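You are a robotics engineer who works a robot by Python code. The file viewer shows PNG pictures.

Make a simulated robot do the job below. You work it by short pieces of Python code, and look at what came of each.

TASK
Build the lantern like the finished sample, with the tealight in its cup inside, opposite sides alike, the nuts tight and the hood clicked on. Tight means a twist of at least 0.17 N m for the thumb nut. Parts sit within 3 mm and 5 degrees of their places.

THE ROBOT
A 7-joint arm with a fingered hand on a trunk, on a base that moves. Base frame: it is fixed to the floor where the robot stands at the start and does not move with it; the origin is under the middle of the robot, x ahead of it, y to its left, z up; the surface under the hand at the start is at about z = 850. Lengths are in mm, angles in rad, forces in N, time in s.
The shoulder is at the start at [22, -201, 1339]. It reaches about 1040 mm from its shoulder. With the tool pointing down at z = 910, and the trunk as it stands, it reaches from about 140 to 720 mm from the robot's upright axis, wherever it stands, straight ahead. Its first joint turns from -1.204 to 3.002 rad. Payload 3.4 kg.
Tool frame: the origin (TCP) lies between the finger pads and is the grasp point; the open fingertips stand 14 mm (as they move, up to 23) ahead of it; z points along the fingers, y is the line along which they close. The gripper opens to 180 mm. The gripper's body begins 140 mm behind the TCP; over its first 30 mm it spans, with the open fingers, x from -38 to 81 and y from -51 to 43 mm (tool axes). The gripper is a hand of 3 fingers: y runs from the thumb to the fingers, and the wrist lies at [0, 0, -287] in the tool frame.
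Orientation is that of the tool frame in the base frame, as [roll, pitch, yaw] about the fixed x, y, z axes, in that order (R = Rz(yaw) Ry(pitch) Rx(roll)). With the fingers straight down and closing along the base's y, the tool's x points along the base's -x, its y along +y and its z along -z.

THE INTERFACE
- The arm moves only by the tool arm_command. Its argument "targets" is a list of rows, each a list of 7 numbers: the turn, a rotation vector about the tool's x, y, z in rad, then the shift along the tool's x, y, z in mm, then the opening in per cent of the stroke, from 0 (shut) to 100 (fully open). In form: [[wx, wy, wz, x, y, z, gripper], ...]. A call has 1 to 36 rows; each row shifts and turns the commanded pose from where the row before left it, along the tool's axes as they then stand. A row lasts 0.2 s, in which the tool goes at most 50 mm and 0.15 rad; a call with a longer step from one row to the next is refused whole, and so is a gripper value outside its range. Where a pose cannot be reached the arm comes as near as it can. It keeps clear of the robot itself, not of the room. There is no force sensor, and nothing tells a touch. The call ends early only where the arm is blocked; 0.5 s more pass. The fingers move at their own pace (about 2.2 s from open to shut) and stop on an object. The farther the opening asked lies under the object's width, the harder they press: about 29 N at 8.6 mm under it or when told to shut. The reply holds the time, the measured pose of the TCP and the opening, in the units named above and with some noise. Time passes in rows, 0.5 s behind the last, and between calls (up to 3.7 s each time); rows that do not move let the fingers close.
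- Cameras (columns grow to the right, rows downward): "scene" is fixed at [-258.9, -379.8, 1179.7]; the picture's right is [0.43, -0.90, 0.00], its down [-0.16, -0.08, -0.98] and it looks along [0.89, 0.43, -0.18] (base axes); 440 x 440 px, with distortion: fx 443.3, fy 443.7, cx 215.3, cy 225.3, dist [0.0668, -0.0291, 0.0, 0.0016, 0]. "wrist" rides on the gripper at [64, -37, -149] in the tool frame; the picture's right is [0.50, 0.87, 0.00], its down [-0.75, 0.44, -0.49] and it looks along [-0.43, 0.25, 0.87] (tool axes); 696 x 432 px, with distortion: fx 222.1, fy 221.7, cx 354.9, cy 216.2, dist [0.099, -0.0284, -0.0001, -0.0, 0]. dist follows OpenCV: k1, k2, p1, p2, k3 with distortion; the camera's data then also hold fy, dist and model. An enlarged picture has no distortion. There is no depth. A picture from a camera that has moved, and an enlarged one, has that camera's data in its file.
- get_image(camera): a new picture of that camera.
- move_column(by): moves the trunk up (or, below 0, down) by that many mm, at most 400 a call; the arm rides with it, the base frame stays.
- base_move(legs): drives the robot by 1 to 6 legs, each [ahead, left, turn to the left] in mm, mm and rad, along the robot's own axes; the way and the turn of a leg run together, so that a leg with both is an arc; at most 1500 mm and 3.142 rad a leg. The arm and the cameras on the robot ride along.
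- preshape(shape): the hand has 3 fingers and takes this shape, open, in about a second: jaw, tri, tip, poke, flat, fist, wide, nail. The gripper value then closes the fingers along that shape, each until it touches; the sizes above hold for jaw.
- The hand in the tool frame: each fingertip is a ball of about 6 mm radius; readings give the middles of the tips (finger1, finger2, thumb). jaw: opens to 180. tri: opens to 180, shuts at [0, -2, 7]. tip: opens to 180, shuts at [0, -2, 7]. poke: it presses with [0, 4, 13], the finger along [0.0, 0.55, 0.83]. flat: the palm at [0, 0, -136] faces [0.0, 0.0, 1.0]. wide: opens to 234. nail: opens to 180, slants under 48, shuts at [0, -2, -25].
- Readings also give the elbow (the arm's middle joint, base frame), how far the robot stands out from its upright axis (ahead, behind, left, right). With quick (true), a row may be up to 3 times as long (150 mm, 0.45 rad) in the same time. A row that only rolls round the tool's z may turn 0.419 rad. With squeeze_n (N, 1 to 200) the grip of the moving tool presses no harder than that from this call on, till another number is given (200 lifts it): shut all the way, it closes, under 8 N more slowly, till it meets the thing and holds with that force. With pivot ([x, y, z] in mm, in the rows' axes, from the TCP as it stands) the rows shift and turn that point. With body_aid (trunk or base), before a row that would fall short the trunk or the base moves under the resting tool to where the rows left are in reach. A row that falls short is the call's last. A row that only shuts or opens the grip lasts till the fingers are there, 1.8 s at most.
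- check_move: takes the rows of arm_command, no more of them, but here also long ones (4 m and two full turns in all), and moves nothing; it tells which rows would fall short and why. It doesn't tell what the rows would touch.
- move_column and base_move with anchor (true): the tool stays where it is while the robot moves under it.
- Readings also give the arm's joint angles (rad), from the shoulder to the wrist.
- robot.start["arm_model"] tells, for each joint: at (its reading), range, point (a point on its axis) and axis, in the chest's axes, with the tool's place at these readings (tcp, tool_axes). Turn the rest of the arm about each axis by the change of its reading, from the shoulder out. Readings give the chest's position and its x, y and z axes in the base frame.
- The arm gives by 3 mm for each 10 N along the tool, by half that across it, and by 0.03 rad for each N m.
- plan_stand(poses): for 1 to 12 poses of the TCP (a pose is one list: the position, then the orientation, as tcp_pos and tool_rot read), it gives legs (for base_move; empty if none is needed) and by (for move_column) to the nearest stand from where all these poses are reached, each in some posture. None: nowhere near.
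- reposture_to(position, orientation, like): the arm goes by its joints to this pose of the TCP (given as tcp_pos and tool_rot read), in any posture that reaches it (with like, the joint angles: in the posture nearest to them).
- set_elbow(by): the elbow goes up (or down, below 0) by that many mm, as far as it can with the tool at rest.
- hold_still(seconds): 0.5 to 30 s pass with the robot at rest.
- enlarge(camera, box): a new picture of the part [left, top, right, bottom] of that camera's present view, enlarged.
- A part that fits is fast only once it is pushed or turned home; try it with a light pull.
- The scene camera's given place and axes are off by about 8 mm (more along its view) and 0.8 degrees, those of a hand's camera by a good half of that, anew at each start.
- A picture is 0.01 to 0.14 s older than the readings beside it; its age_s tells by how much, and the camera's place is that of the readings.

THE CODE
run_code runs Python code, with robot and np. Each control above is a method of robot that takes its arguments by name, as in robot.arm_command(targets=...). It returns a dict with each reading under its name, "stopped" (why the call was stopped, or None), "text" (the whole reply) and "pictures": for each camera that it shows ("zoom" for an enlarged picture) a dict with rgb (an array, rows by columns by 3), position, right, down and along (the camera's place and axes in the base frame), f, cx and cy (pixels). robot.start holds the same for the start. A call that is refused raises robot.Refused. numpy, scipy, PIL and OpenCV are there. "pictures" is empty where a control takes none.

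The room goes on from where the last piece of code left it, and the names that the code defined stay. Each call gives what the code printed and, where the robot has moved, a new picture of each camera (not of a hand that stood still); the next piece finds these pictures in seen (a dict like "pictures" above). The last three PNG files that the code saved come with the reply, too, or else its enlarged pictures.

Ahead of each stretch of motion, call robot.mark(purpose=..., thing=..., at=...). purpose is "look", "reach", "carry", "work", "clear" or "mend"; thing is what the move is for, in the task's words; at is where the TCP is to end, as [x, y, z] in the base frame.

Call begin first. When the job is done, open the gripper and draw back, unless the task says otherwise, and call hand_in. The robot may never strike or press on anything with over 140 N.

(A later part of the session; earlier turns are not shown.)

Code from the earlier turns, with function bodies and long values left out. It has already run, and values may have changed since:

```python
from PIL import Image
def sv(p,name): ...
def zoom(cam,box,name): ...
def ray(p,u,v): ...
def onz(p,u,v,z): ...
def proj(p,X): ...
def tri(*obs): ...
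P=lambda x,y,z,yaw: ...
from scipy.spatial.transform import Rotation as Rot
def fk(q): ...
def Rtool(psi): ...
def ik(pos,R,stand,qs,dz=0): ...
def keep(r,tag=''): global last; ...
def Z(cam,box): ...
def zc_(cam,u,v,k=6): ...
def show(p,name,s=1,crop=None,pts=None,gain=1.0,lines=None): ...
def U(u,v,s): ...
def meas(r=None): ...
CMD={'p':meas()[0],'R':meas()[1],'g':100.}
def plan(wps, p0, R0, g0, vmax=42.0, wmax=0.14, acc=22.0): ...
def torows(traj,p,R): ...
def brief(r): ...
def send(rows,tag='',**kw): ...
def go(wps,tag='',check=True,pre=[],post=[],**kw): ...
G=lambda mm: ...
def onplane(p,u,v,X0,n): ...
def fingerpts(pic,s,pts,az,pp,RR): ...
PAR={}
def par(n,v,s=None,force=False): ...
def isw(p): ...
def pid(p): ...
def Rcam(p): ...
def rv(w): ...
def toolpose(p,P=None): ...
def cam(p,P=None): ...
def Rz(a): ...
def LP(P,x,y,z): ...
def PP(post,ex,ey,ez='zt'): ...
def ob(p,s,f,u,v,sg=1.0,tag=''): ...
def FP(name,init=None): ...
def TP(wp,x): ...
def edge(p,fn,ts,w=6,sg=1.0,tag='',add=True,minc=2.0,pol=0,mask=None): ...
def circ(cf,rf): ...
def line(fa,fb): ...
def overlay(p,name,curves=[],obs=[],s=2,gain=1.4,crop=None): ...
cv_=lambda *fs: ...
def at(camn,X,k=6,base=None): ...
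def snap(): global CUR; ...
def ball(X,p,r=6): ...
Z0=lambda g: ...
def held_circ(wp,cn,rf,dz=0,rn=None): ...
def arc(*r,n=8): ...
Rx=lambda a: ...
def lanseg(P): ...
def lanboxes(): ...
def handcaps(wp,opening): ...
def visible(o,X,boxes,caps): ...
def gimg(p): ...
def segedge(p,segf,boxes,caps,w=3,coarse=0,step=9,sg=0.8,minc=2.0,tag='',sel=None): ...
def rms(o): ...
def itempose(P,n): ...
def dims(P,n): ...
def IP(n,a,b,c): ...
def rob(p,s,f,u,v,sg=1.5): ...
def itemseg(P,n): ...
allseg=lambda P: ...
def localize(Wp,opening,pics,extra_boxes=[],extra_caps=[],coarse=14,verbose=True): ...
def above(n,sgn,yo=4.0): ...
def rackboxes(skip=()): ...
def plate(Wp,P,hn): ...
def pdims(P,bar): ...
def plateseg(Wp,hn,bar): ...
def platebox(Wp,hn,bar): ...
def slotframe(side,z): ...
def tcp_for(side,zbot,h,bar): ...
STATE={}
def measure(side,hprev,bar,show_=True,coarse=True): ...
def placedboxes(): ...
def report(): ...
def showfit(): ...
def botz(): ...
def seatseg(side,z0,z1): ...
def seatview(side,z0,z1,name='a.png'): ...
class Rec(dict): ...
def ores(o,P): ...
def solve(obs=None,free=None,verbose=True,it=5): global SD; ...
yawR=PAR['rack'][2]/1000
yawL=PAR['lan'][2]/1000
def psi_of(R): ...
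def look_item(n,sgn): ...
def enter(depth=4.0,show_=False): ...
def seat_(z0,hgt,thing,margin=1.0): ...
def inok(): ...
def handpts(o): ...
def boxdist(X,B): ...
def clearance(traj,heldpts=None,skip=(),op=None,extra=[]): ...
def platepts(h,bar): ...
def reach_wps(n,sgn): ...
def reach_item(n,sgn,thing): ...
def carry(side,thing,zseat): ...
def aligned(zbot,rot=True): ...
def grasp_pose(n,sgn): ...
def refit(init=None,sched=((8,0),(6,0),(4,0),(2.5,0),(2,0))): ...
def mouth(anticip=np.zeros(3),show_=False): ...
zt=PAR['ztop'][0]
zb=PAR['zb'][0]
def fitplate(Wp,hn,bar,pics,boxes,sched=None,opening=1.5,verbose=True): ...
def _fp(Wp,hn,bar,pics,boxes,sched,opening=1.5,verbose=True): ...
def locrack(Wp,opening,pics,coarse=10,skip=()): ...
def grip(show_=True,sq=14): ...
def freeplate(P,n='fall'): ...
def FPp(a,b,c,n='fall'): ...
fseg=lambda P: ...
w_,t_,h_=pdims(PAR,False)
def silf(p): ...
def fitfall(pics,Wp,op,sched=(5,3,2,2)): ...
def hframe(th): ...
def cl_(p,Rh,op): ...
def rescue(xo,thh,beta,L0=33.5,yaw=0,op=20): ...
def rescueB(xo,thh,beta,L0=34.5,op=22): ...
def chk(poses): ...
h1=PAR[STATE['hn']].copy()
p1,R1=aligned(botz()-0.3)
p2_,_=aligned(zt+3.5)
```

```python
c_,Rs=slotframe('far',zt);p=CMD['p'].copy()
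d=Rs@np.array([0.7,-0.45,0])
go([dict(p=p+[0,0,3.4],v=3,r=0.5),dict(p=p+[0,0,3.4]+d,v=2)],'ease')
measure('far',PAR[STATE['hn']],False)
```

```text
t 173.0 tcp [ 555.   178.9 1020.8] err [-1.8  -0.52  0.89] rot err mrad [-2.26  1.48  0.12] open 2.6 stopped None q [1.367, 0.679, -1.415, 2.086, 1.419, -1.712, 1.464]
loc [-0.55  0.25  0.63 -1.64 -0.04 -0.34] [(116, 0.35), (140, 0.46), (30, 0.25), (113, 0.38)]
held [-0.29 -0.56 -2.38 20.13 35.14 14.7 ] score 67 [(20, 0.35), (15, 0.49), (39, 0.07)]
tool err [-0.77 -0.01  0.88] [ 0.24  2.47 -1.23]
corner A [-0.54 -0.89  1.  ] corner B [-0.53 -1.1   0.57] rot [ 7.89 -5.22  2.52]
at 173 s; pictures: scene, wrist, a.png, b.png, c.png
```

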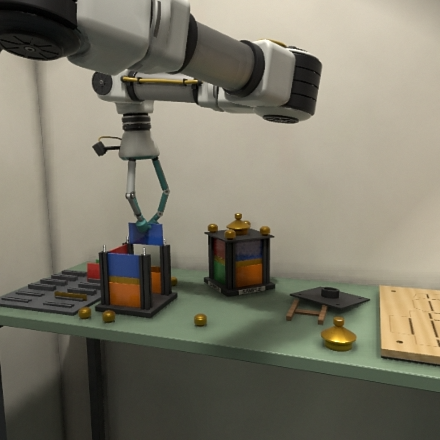

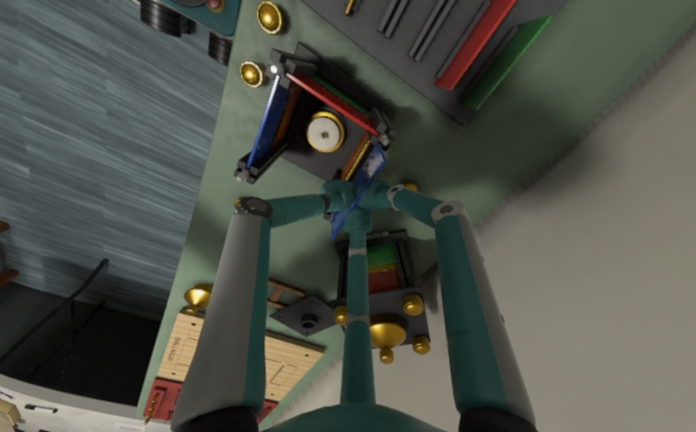

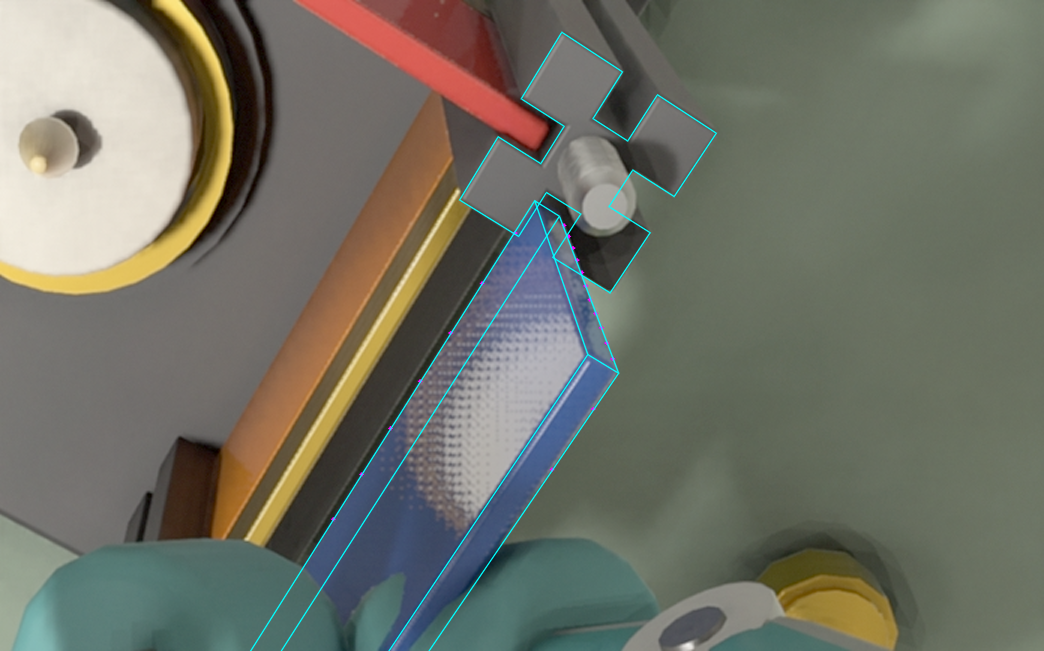

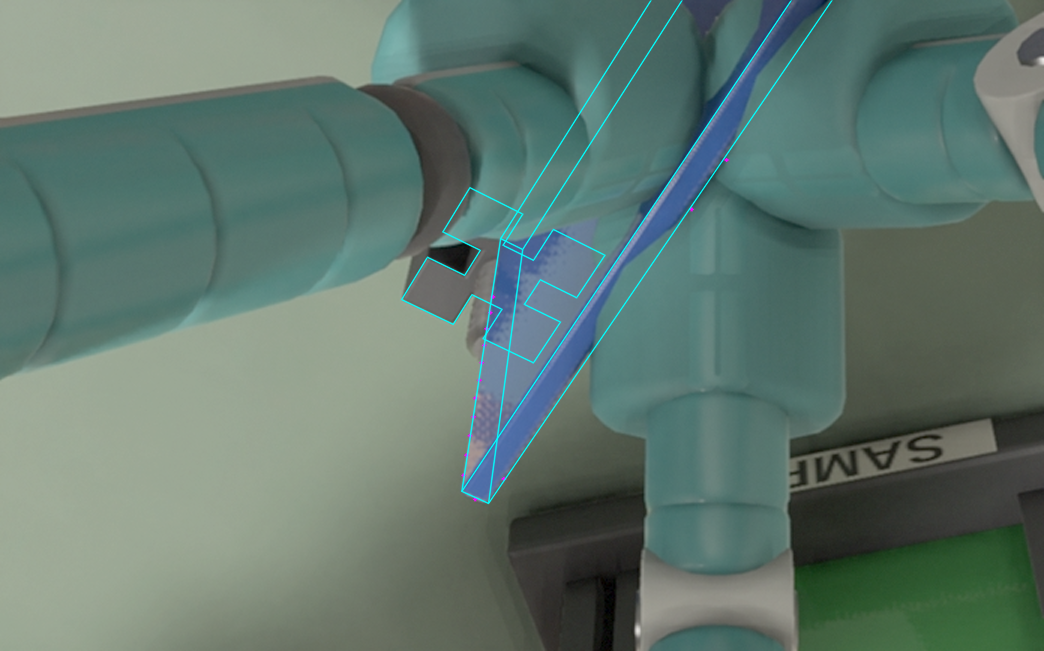

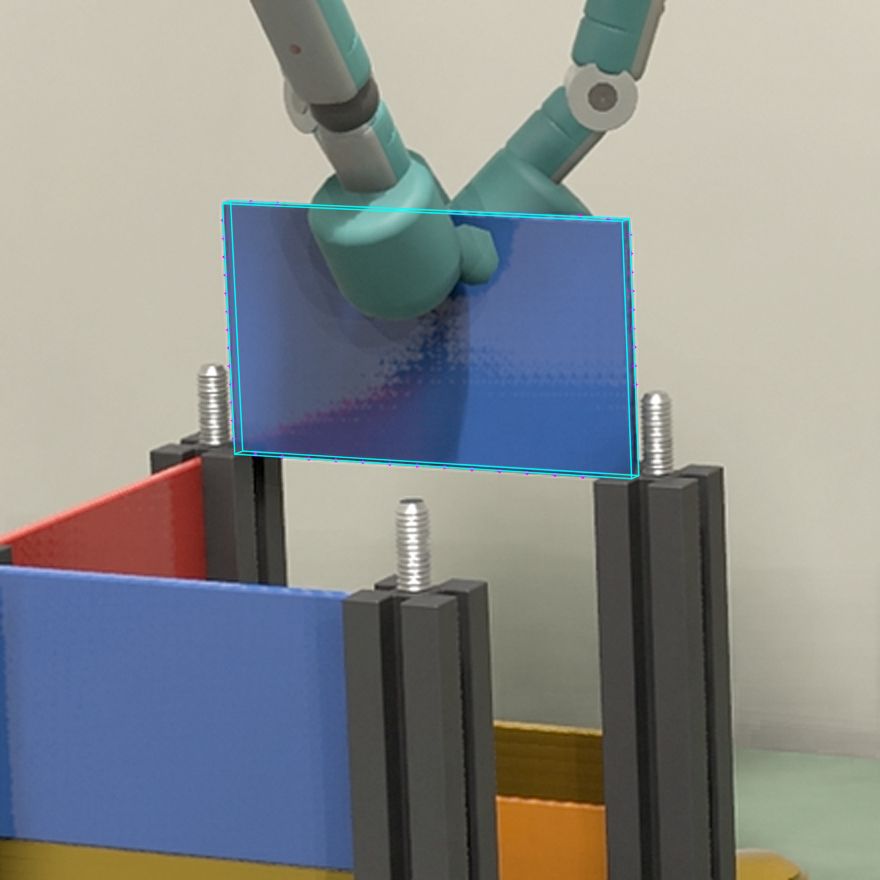

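```python
Wp=STATE['W'];o,R=plate(Wp,PAR,STATE['hn'])
ims=[]
for sx in (1,-1):
    X=o+R@[sx*w_/2,0,h_];p_=at('wrist',X);u_,v_=proj(cam(p_),X)[0].round().astype(int)
    S=list(plateseg(Wp,STATE['hn'],False)(PAR));T=[s for s in lanseg(PAR) if s[0,2]>970 and s[1,2]>970];cr=(u_-55,v_-55,u_+55,v_+55)
    ims.append(np.hstack([show(p_,None,5,crop=cr,gain=1.9),overlay(p_,None,S+T,s=5,gain=1.9,crop=cr)]))
Image.fromarray(np.vstack(ims)).save('a.png')
ims=[]
for sx in (1,-1):
    X=o+R@[sx*w_/2,0,h_];p_=at('scene',X);u_,v_=proj(cam(p_),X)[0].round().astype(int);cr=(u_-40,v_-40,u_+40,v_+40)
    ims.append(np.hstack([show(p_,None,6,crop=cr,gain=1.9),overlay(p_,None,S+T,s=6,gain=1.9,crop=cr)]))
Image.fromarray(np.vstack(ims)).save('b.png')
```

```text
at 173 s; pictures: a.png, b.png
```

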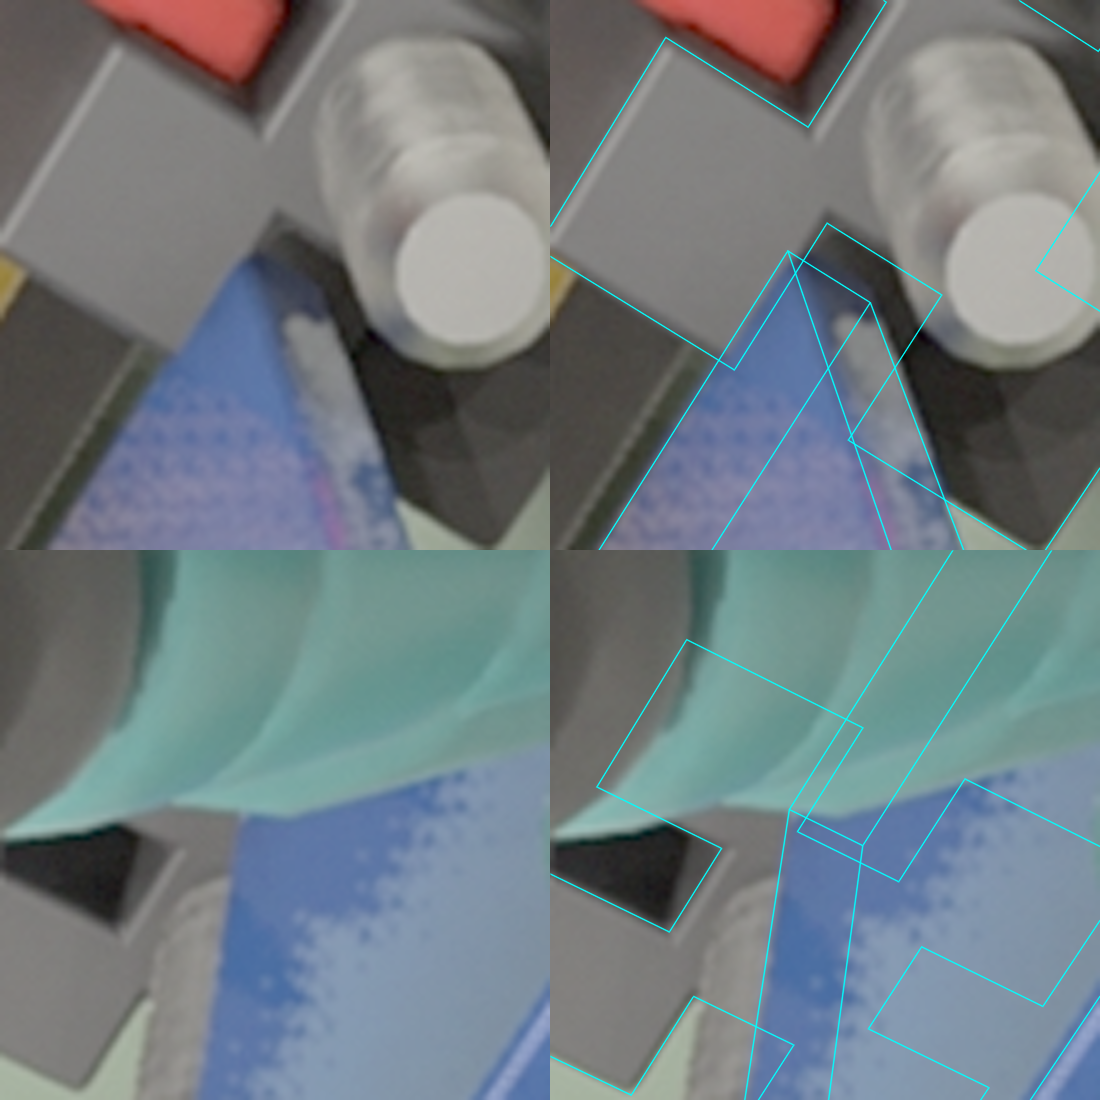

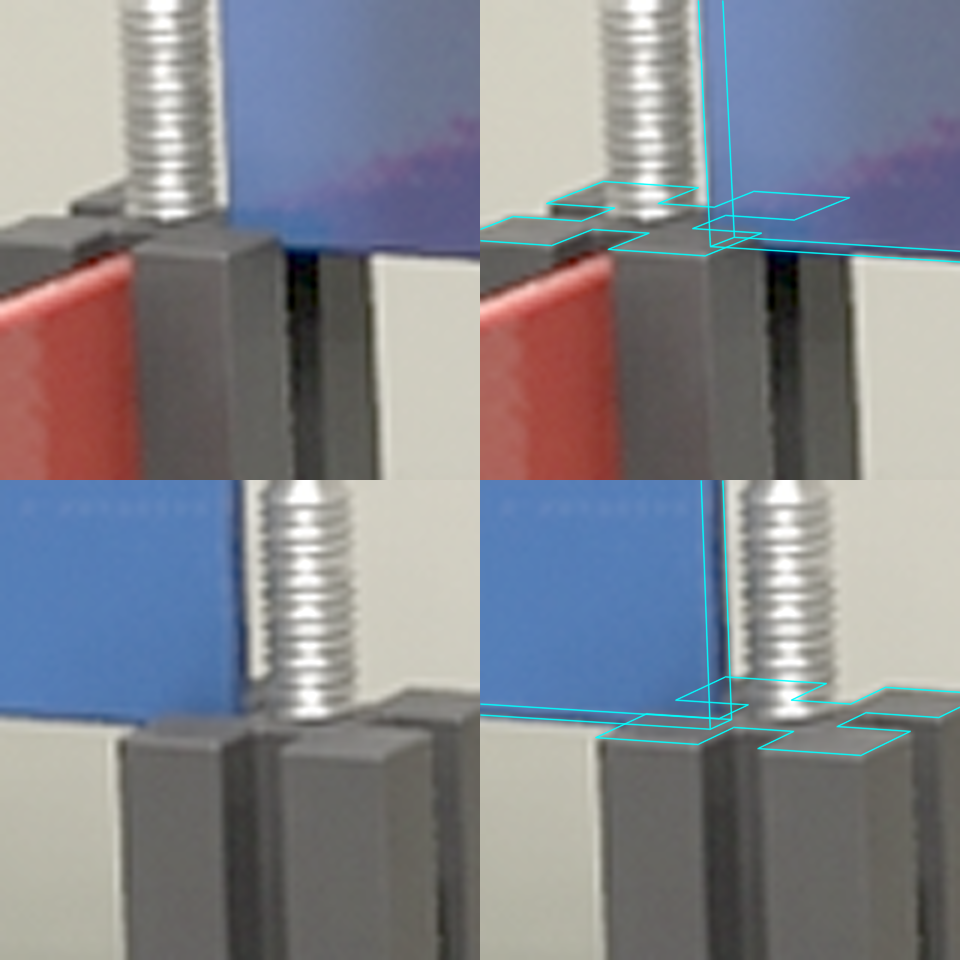

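```python
h0=PAR[STATE['hn']].copy();p=CMD['p'].copy();d=Rs@np.array([0.3,0.6,0])
rows=torows([(p+d,CMD['R'],0),(p+d+[0,0,-0.6],CMD['R'],0),(p+d+[0,0,-2.2],CMD['R'],0),(p+d+[0,0,-4.2],CMD['R'],0)],CMD['p'],CMD['R'])
send(rows,'enter');measure('far',h0,False,show_=False);print('shift in hand',PAR[STATE['hn']]-h0)
show(STATE['pics'][0],'a.png',1.2,gain=1.6);show(STATE['pics'][2],'b.png',1.5,gain=1.4)
assert inok()
seat_(zb+62,48,'blue pane',0.8)
```

```text
t 174.1 tcp [ 556.8  179.3 1017.1] err [-0.56 -0.48  1.39] rot err mrad [-2.26  1.48  0.12] open 2.6 stopped None q [1.361, 0.677, -1.419, 2.082, 1.41, -1.709, 1.461]
loc [-0.79 -0.19  0.33 -1.82  0.21 -1.46] [(117, 0.31), (145, 0.45), (28, 0.36), (115, 0.37)]
held [-0.22 -0.68 -2.66 19.16 33.99 14.81] score 65 [(17, 0.19), (15, 0.14), (37, 0.09)]
tool err [-0.25 -0.1   1.27] [ 0.39  2.53 -0.92]
corner A [-0.34  0.13  4.57] corner B [-0.33 -0.06  4.06] rot [ 6.96 -6.21  2.31]
shift in hand [ 0.08 -0.11 -0.29 -0.97 -1.15  0.11]
t 175.5 tcp [555.2 180.5 973.4] err [-2.09  0.39  1.74] rot err mrad [-1.03 -0.38 -0.8 ] open 2.6 stopped None q [1.293, 0.672, -1.463, 2.063, 1.321, -1.656, 1.452]
t 176.8 tcp [556.2 179.9 972.3] err [-1.09 -0.21  0.64] rot err mrad [-0.27  1.72 -0.88] open 23.7 stopped None q [1.292, 0.672, -1.463, 2.063, 1.321, -1.656, 1.452]
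at 177 s; pictures: scene, wrist, a.png, b.png
```

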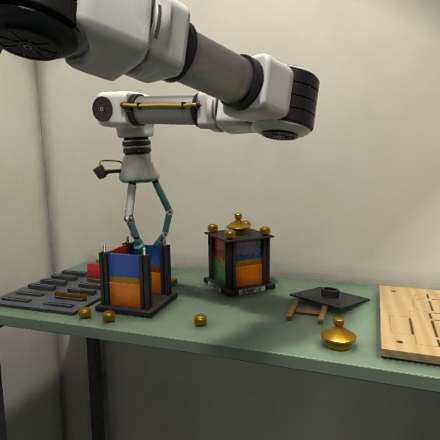

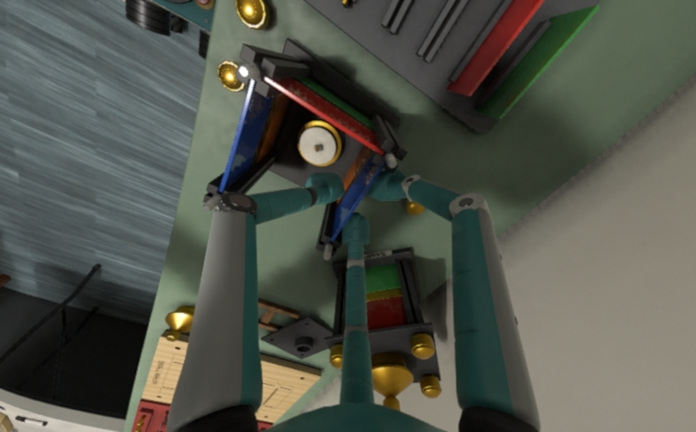

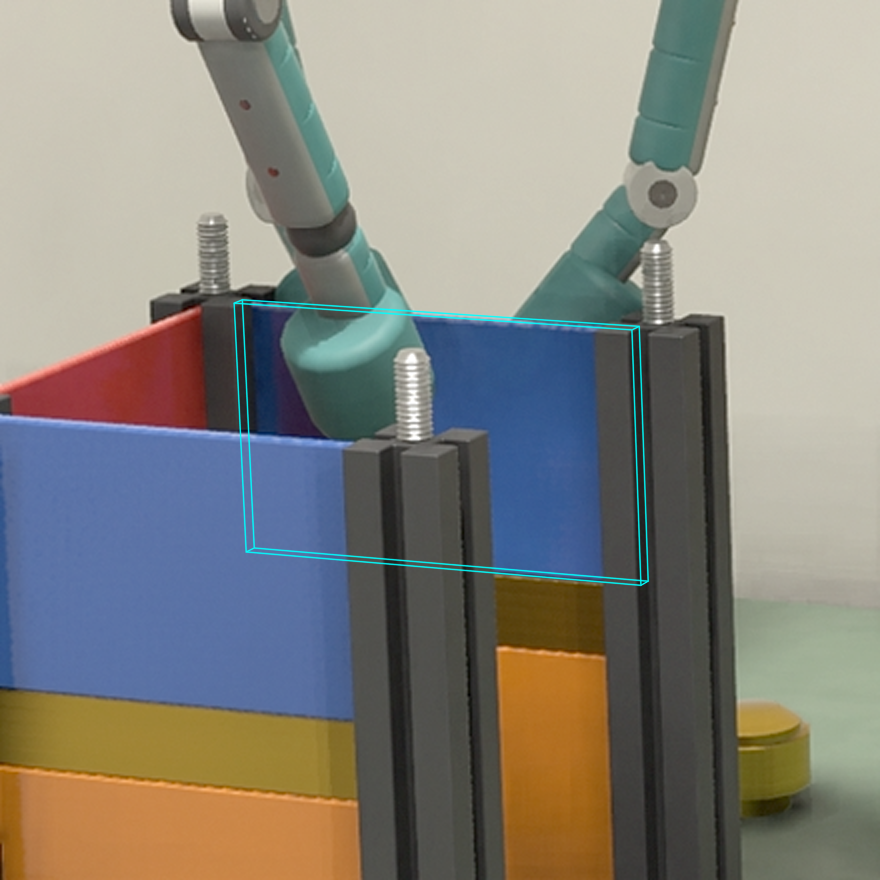

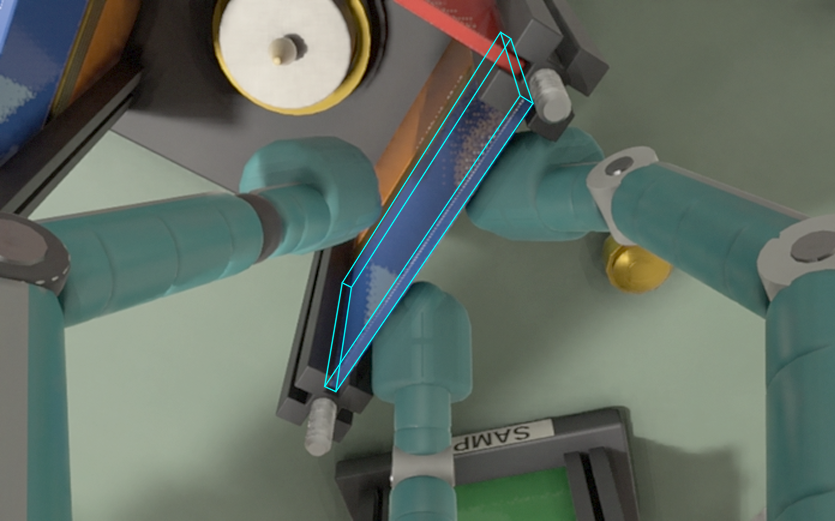

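```python
h=np.array([0,-2,-9,0,0,0.])
print(chk([(CMD['p']+[0,0,80],Rtool(yawL-np.pi/2)),(tcp_for('right',1020,h,False)[0],Rtool(yawL-2.4)),tcp_for('right',1020,h,False),tcp_for('right',980,h,False),tcp_for('right',866,h,False)]))
Rq=Rtool(yawL-np.pi-0.06)
print(chk([(CMD['p']+[0,0,80],Rtool(yawL-np.pi/2)),(tcp_for('right',1020,h,False)[0],Rtool(yawL-2.4)),(tcp_for('right',1020,h,False)[0],Rq),(tcp_for('right',866,h,False)[0],Rq)]))
def grasp_pose(n,sgn):
    o,R=itempose(PAR,n);Rt=Rtool(yawR+sgn*np.pi/2)
    z=(11.0 if n.startswith('bar') else 47.5-16)+7.0
    return o+R@[0,0,z-7]+[0,0,7]+Rt[:,1]*2.2,Rt
PAR['o_redR'][:]=[0.2,-0.8,0,25]
BIAS=np.array([1.2,0.8,-0.9])
reach_item('greenR',-1,'green pane')
```

```text
every row is in reach
fingertips at the last pose, as now bent (base frame): [[530.0, 120.0, 898.0], [501.0, 117.0, 898.0], [513.0, 144.0, 898.0]]
would fall short: row 4 (row 4: joint 3, 7 at its end (1 is at the shoulder); short by 106.0 mm and 0.017 rad; another posture of the arm reaches the last pose; with body_aid the robot looks for a place from which the rows are in reach)
fingertips at the last pose, as now bent (base frame): [[530.0, 119.0, 898.0], [500.0, 118.0, 898.0], [514.0, 144.0, 898.0]]
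clear [2, 3, 20, 23, 26, 53, 83, 55, 26, 17, 12, 8]
t 179.7 tcp [626.3 337.9 899.3] err [-1.05 -0.48 -0.29] rot err mrad [-5.14  1.03  2.71] open 25.1 stopped None q [1.274, 0.23, -1.538, 1.447, 1.281, -1.504, 1.307]
loc [-0.64 -0.61  0.24 -0.38  2.25 -0.81] [(63, 0.53), (9, 0.7), (28, 0.94), (15, 0.65), (96, 0.49), (64, 0.83), (93, 0.41), (61, 0.53)]
tool err [-1.54 -1.    0.47] [-3.66  4.3   4.03] to go (tool) [ 0.17 -0.44  1.58]
at 180 s; pictures: scene, wrist, a.png, b.png
```

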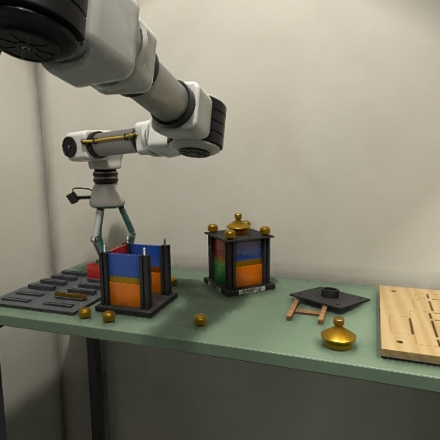

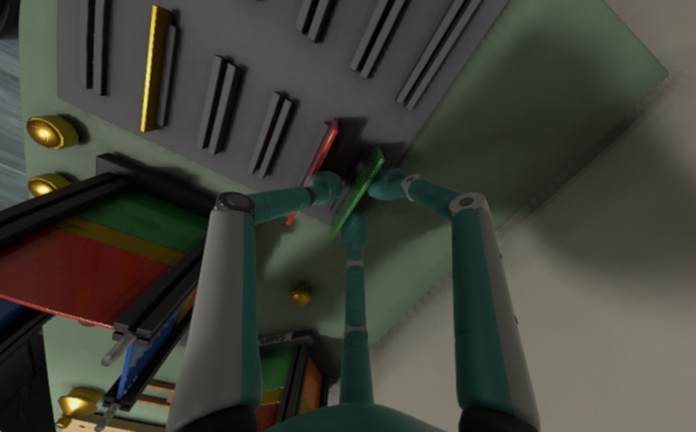

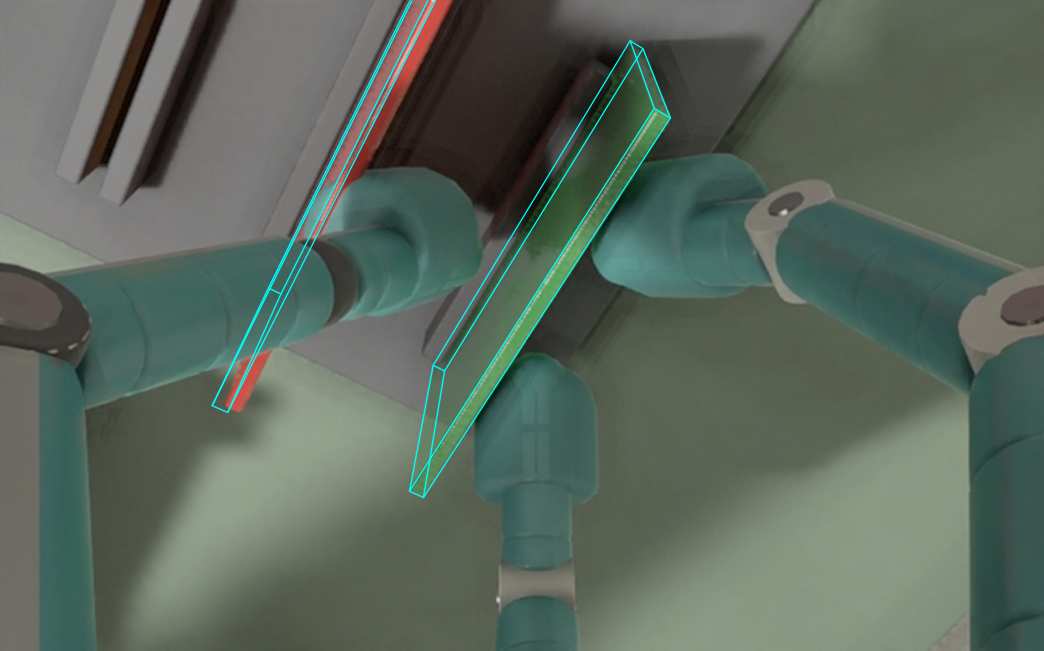

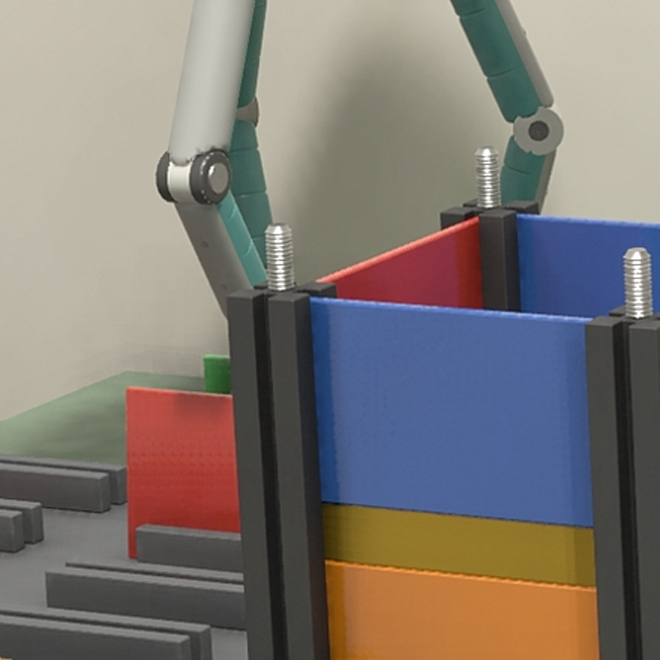

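```python
import inspect
grip(True,sq=11); print(STATE['h'])
```

```text
t 181.4 tcp [626.1 339.2 898.4] err [-0.79  0.71  0.38] rot err mrad [-5.14  1.03  2.71] open 1.5 stopped None q [1.272, 0.229, -1.539, 1.443, 1.278, -1.503, 1.307]
[[4.8, 4.4, 6.9], [-4.0, 4.0, 7.7], [-0.2, -7.5, 6.8]]
loc [ 0.32  0.59 -0.04  0.15 -2.18 -2.13] [(25, 0.58), (20, 0.51), (120, 0.48), (72, 0.27), (106, 0.39), (76, 0.48)]
expected [-1.16 -3.22 -8.62]
held [ -0.65  -2.21  -8.83 -25.51 -33.4   12.05] score 49 [(28, 0.26), (25, 0.57), (3, 0.64)]
[ -0.65  -2.21  -8.83 -25.51 -33.4   12.05]
at 181 s; pictures: scene, wrist, a.png, b.png
```

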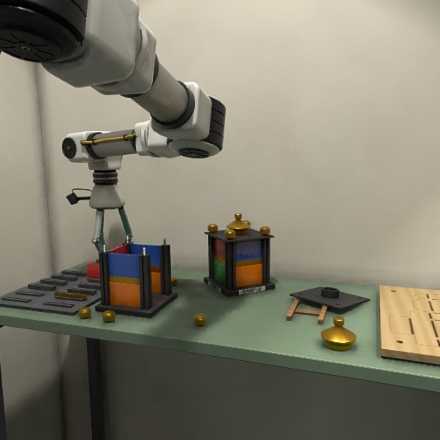

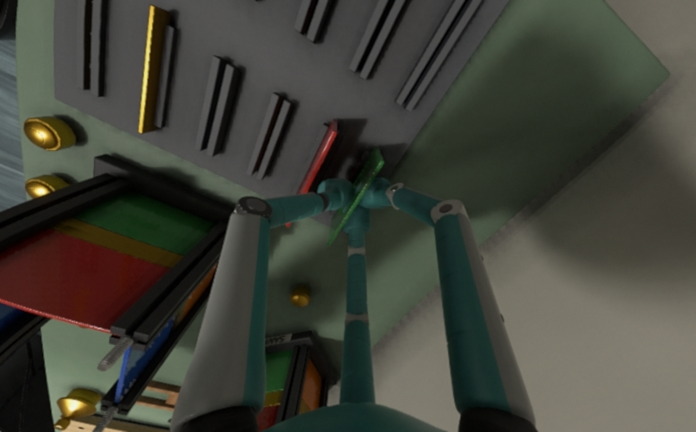

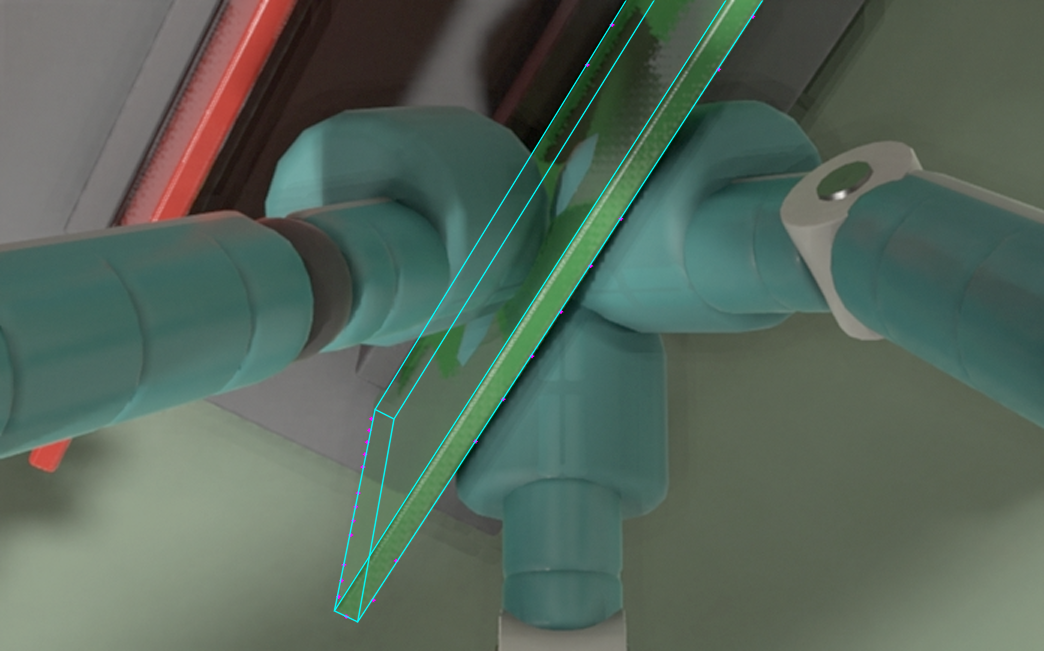

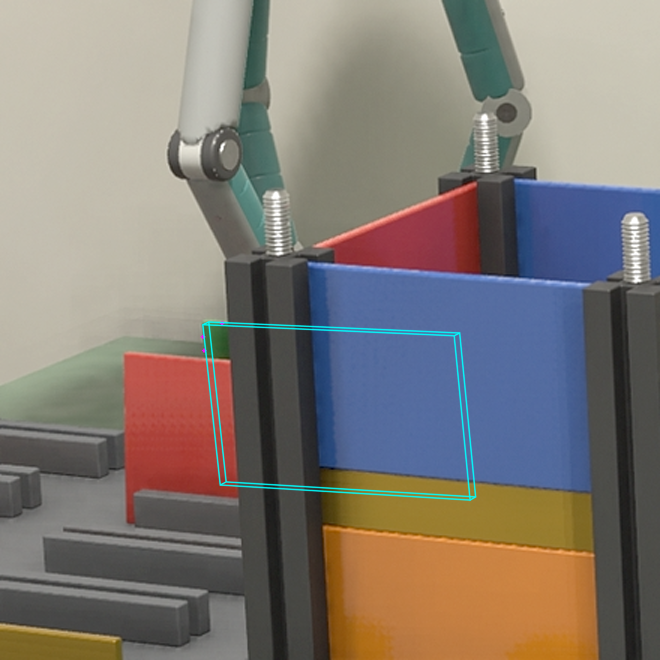

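```python
STATE['h'][3:5]=[-5,0]
carry('right','green pane, right side',zb)
```

```text
clear [16, 20, 27, 37, 55, 68, 53, 39, 30, 28, 28, 29, 32, 41, 34, 28, 22, 11, 3]
t 185.8 tcp [ 517.   128.2 1034.7] err [-0.1   0.67  2.77] rot err mrad [-2.58 -0.28  5.25] open 1.5 stopped None q [1.035, 0.761, -1.007, 2.269, 1.368, -1.946, 3.016]
loc [-1.01  0.64  0.58  1.8  -0.31 -0.7 ] [(23, 0.27), (85, 0.25), (99, 0.26), (128, 0.29)]
held [-0.72 -2.28 -9.45 -8.58 -7.27  3.38] score 66 [(19, 0.61), (22, 0.29), (34, 0.17)]
tool err [-0.28 -0.46  2.04] [-3.3  -2.93  4.88]
corner A [  0.43   0.15 -19.27] corner B [  0.43   0.27 -19.65] rot [-12.19  -4.68  -1.48]
at 186 s; pictures: scene, wrist, a.png, b.png, c.png
```

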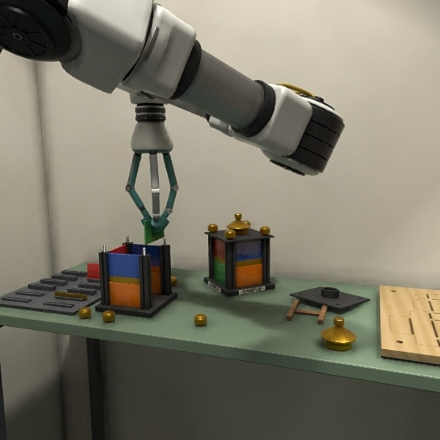

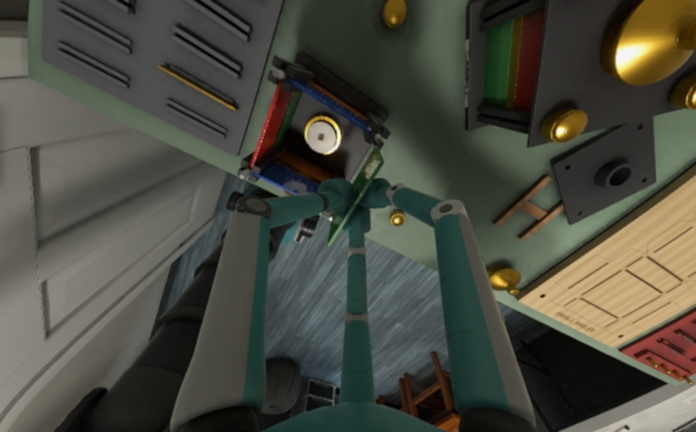

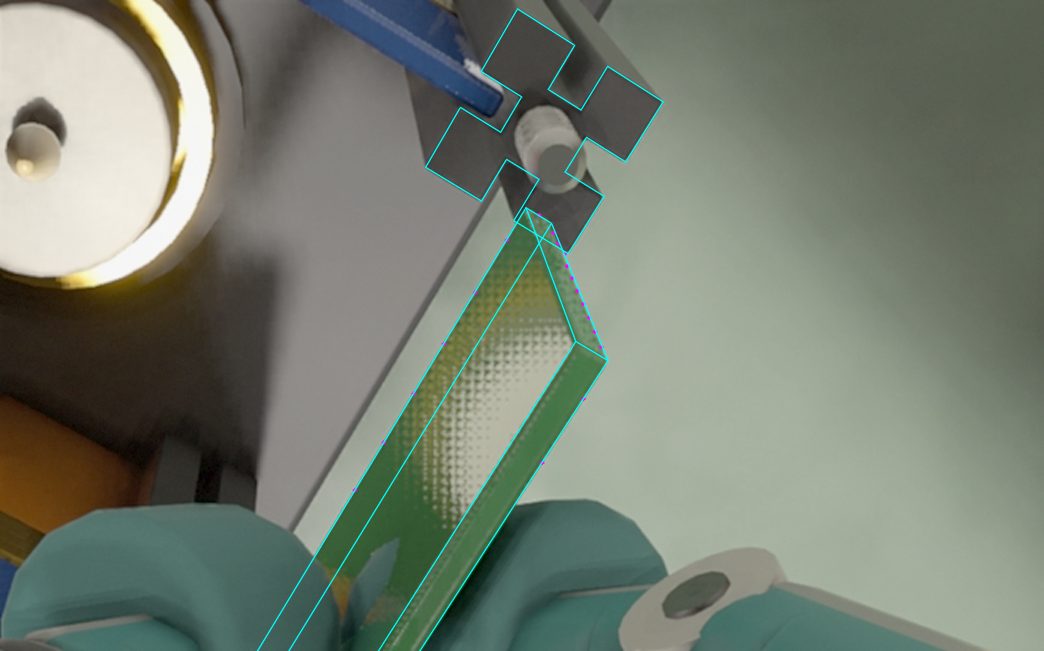

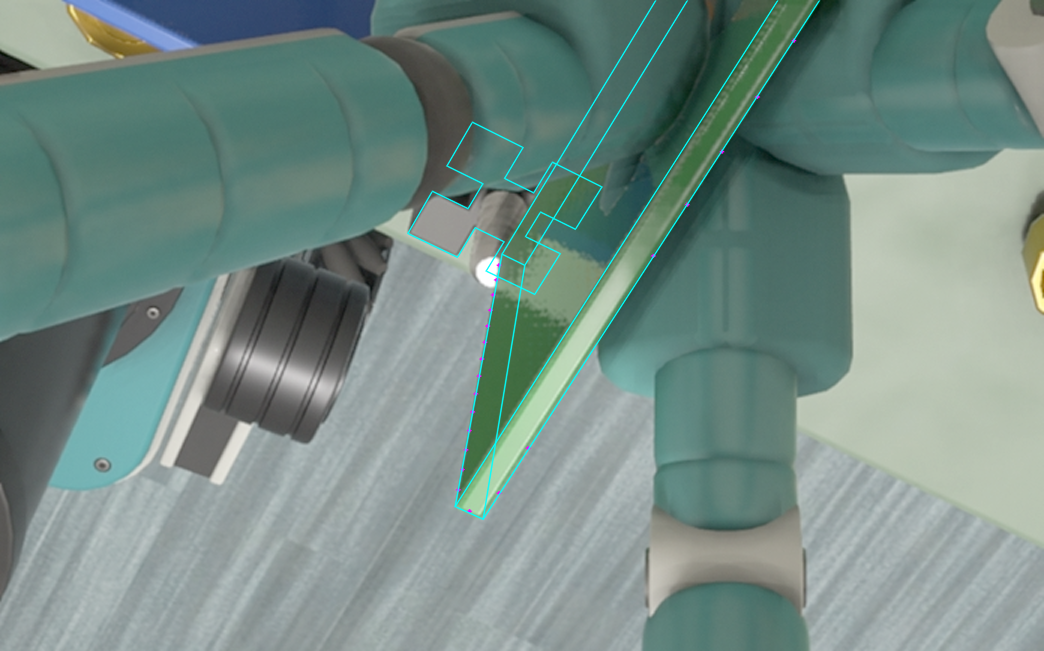

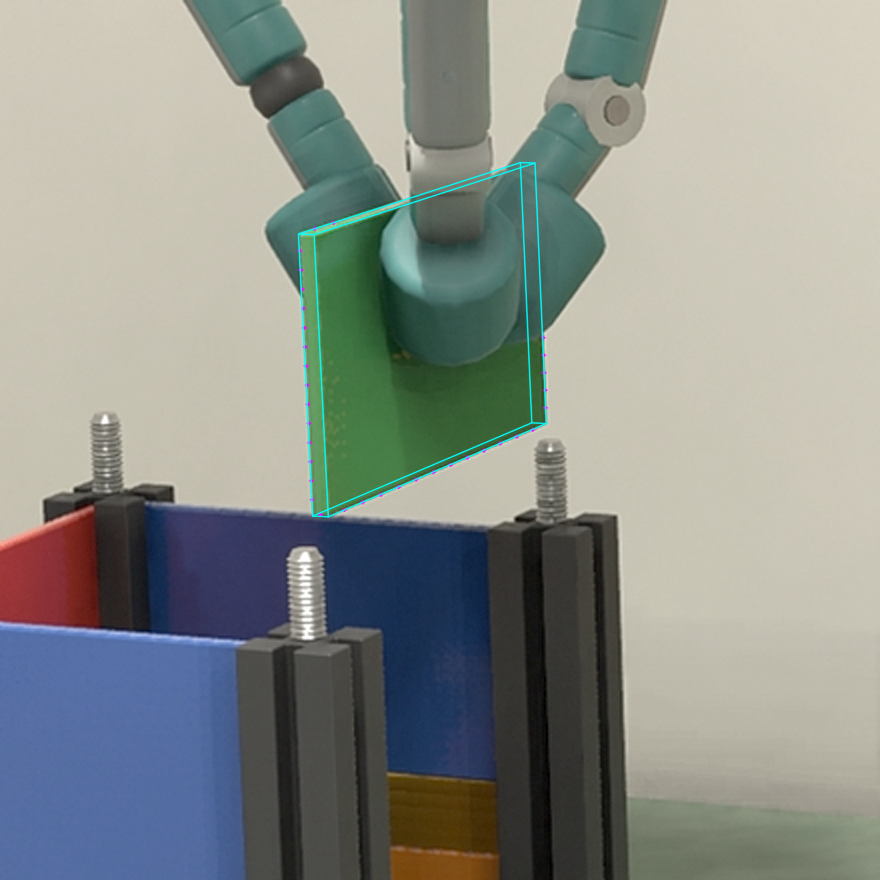

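```python
am=robot.start['arm_model']
print({k:(v if k!='joints' else None) for k,v in am.items()} if isinstance(am,dict) else am)
p1,R1=aligned(zt+2.5)
print(chk([(p1,R1),(p1+[0,0,-50],R1),(p1+[0,0,-112],R1)]))
print({k:last[k] for k in last if k not in('pictures','text')})
```

```text
{'at': [1.30271, 1.14563, -1.09118, 2.12267, 1.59157, -1.82753, -0.61872], 'range': [[-1.15192, 2.96706], [-0.40143, 2.56563], [-2.56563, 2.56563], [0.03491, 2.51327], [-2.86234, 2.86234], [-2.00713, 2.00713], [-3.00197, 3.00197]], 'point': [[16.9, -119.0, 1.2], [16.9, -194.0, 1.6], [62.8, -299.2, -10.4], [198.9, -532.9, -30.8], [288.5, -461.8, -1.2], [477.4, -309.4, 60.2], [477.9, -309.9, 5.2]], 'axis': [[0.0, -1.0, 0.0052], [-0.2627, -0.005, -0.9649], [0.3979, -0.9116, -0.1036], [-0.1725, -0.1852, 0.9674], [0.5586, 0.7905, 0.251], [0.8147, -0.5798, 0.0128], [0.0087, -0.0098, -0.9999]], 'slides': [False, False, False, False, False, False, False], 'tcp': [479.9, -312.2, -227.0], 'tool_axes': [[-1.0, -0.0002, -0.0087], [-0.0001, 1.0, -0.0098], [0.0087, -0.0098, -0.9999]]}
every row is in reach
fingertips at the last pose, as now bent (base frame): [[520.0, 124.0, 897.0], [512.0, 123.0, 897.0], [515.0, 135.0, 897.0]]
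{'stopped': None, 'time_s': 185.8, 'tcp_pos': [517.0, 128.2, 1034.7], 'tool_rot': [3.139, 0.0, 0.112], 'opening': 1.5, 'shape': 'jaw', 'fingertips': [[4.8, 4.4, 6.9], [-4.0, 4.0, 7.7], [-0.2, -7.5, 6.8]], 'joint angles': [1.035, 0.761, -1.007, 2.269, 1.368, -1.946, 3.016], 'elbow': [409.1, -199.8, 1203.6], "joints allow a turn about the tool's z of": [0.0, -5.934], 'trunk travel left (down, up)': [-444.0, 98.0], 'robot x, y, heading': [39.6, 186.1, 0.2], 'stands out': [543.0, 275.0, 259.0, 533.0], 'chest position': [49.9, 179.6, 1339.5], 'chest axes': [[0.9807, 0.1955, -0.0078], [-0.1955, 0.9807, 0.0041], [0.0084, -0.0025, 1.0]]}
at 186 s; pictures: scene, wrist
```

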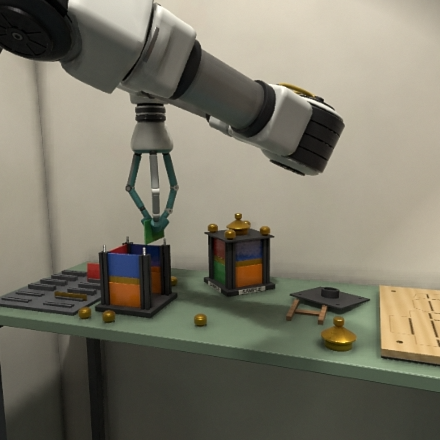

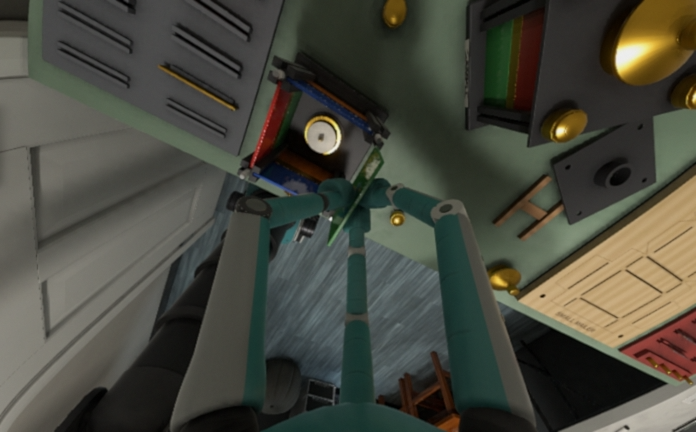

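```python
from scipy.optimize import least_squares
def fk(q,rd=None):
    rd=rd or last
    C=np.array(rd['chest axes']).T;c=np.array(rd['chest position'])
    p=np.array(am['tcp'],float);R=np.array(am['tool_axes'],float).T;el=np.array(am['point'][3],float)
    for i in range(6,-1,-1):
        a=np.array(am['axis'][i]);a=a/np.linalg.norm(a);o=np.array(am['point'][i]);D=rv(a*(q[i]-am['at'][i]))
        p=o+D@(p-o);R=D@R
        if i<3: el=o+D@(el-o)
    return c+C@p,C@R,c+C@el
q0=np.array(last['joint angles']);pf,Rf,el=fk(q0);print(pf,last['tcp_pos'],el,last['elbow'])
def ik(p,R,q0,fix=None,w=1.0):
    def f(q):
        a,b,_=fk(q);e=np.r_[a-p,300*Rot.from_matrix(b.T@R).as_rotvec(),w*(q-q0)]
        if fix: e=np.r_[e,1000*(q[fix[0]]-fix[1])]
        return e
    return least_squares(f,q0).x
q=q0.copy();q2=q0.copy()
for dz in (0,-20,-40,-60,-80,-100,-130):
    q=ik(pf+[0,0,dz],Rf,q,(6,3.016));q2=ik(pf+[0,0,dz],Rf,q2)
    print(dz,q.round(2),fk(q)[2].round(0),'| free',q2.round(2),fk(q2)[2].round(0))
```

```text
[ 514.37  133.24 1036.74] [517.0, 128.2, 1034.7] [ 411.03 -196.92 1202.  ] [409.1, -199.8, 1203.6]
0 [ 1.03  0.76 -1.01  2.27  1.37 -1.95  3.02] [ 411. -197. 1202.] | free [ 1.03  0.76 -1.01  2.27  1.37 -1.95  3.02] [ 411. -197. 1202.]
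-20 [ 1.09  0.8  -1.13  2.26  1.35 -1.84  3.02] [ 411. -208. 1218.] | free [ 1.    0.77 -1.03  2.26  1.32 -1.92  3.  ] [ 406. -199. 1193.]
-40 [ 1.13  0.83 -1.24  2.26  1.33 -1.75  3.02] [ 411. -214. 1229.] | free [ 0.97  0.77 -1.06  2.25  1.27 -1.89  2.98] [ 400. -201. 1185.]
-60 [ 1.16  0.84 -1.34  2.25  1.3  -1.68  3.02] [ 411. -217. 1235.] | free [ 0.94  0.77 -1.08  2.24  1.22 -1.85  2.97] [ 395. -202. 1177.]
-80 [ 1.18  0.85 -1.42  2.23  1.27 -1.62  3.02] [ 411. -218. 1238.] | free [ 0.91  0.77 -1.11  2.23  1.18 -1.82  2.95] [ 390. -203. 1170.]
-100 [ 1.19  0.85 -1.48  2.21  1.24 -1.57  3.02] [ 411. -218. 1238.] | free [ 0.88  0.77 -1.13  2.21  1.13 -1.79  2.93] [ 385. -204. 1162.]
-130 [ 1.19  0.84 -1.57  2.18  1.19 -1.49  3.02] [ 412. -216. 1235.] | free [ 0.85  0.77 -1.17  2.17  1.07 -1.74  2.91] [ 378. -204. 1152.]
at 186 s; pictures: none, as the robot has not moved
```

```python
mouth()
```

```text
t 186.8 tcp [ 516.9  127.4 1015.9] err [0.39 0.04 0.94] rot err mrad [-0.77  1.6  -0.25] open 1.5 stopped None q [1.084, 0.81, -1.117, 2.274, 1.358, -1.841, 3.023]
loc [-0.17  1.36  0.1   2.06  0.6  -1.2 ] [(14, 0.62), (88, 0.33), (96, 0.27), (143, 0.28)]
held [-0.77 -2.27 -9.32 -5.62 -8.61  5.39] score 59 [(19, 0.26), (21, 0.51), (29, 0.19)]
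tool err [-0.07 -0.43  1.07] [-0.91 -1.34 -2.94]
corner A [ 0.06  0.17 -1.31] corner B [ 0.06 -0.63 -1.53] rot [ 1.55 -2.71  9.78]
at 187 s; pictures: scene, wrist, a.png, b.png
```

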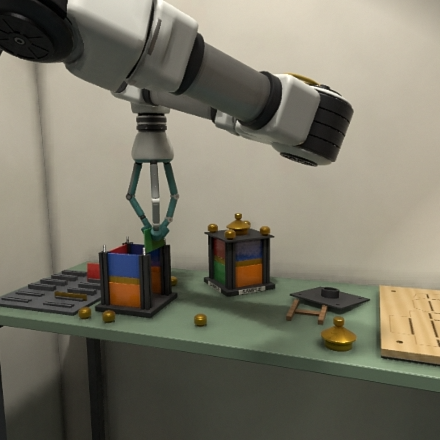

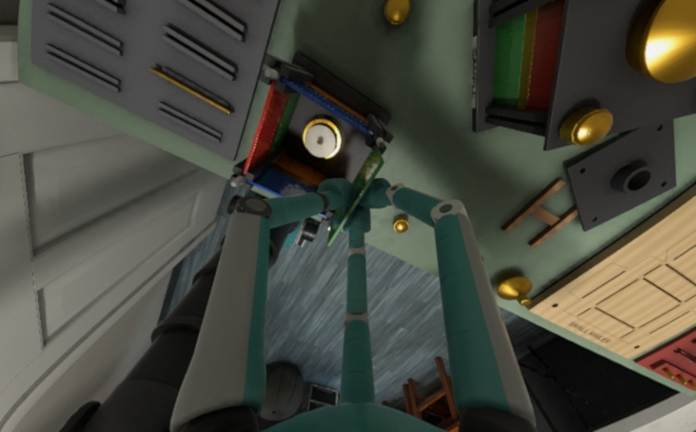

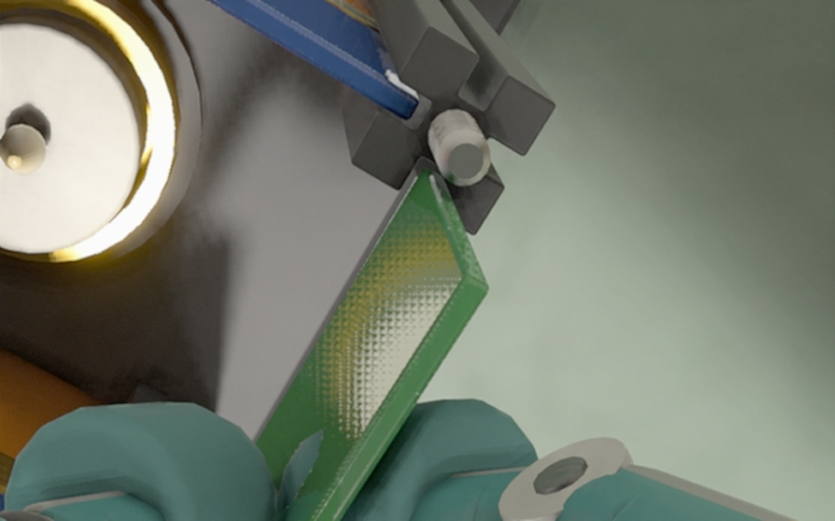

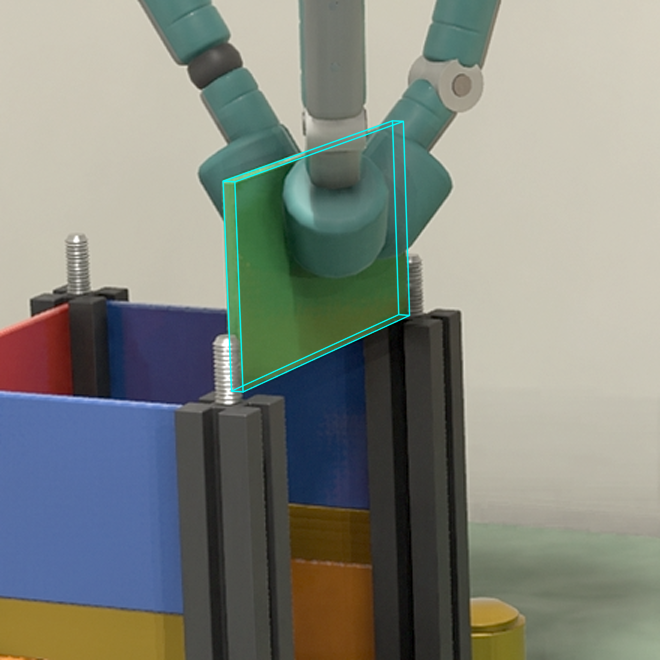

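```python
enter(4.5);print(inok())
```

```text
t 188.0 tcp [ 515.9  126.3 1009.4] err [-0.58 -0.83  0.36] rot err mrad [-0.77  1.6  -0.25] open 1.5 stopped None q [1.073, 0.81, -1.124, 2.272, 1.342, -1.833, 3.018]
loc [-0.82  1.29  0.19  0.5  -0.11 -0.61] [(15, 0.52), (83, 0.31), (99, 0.3), (146, 0.29)]
held [ -0.7   -2.3   -9.49  -7.39 -10.     0.88] score 55 [(17, 0.29), (21, 0.41), (23, 0.16)]
tool err [-0.38 -0.25  0.94] [ 0.22 -0.84 -2.52]
corner A [-0.3  -0.01  4.65] corner B [-0.3  -0.41  4.28] rot [ 0.94 -4.48  4.85]
shift in hand [ 0.07 -0.03 -0.16 -1.76 -1.39 -4.5 ]
True
at 188 s; pictures: scene, wrist, a.png, b.png
```

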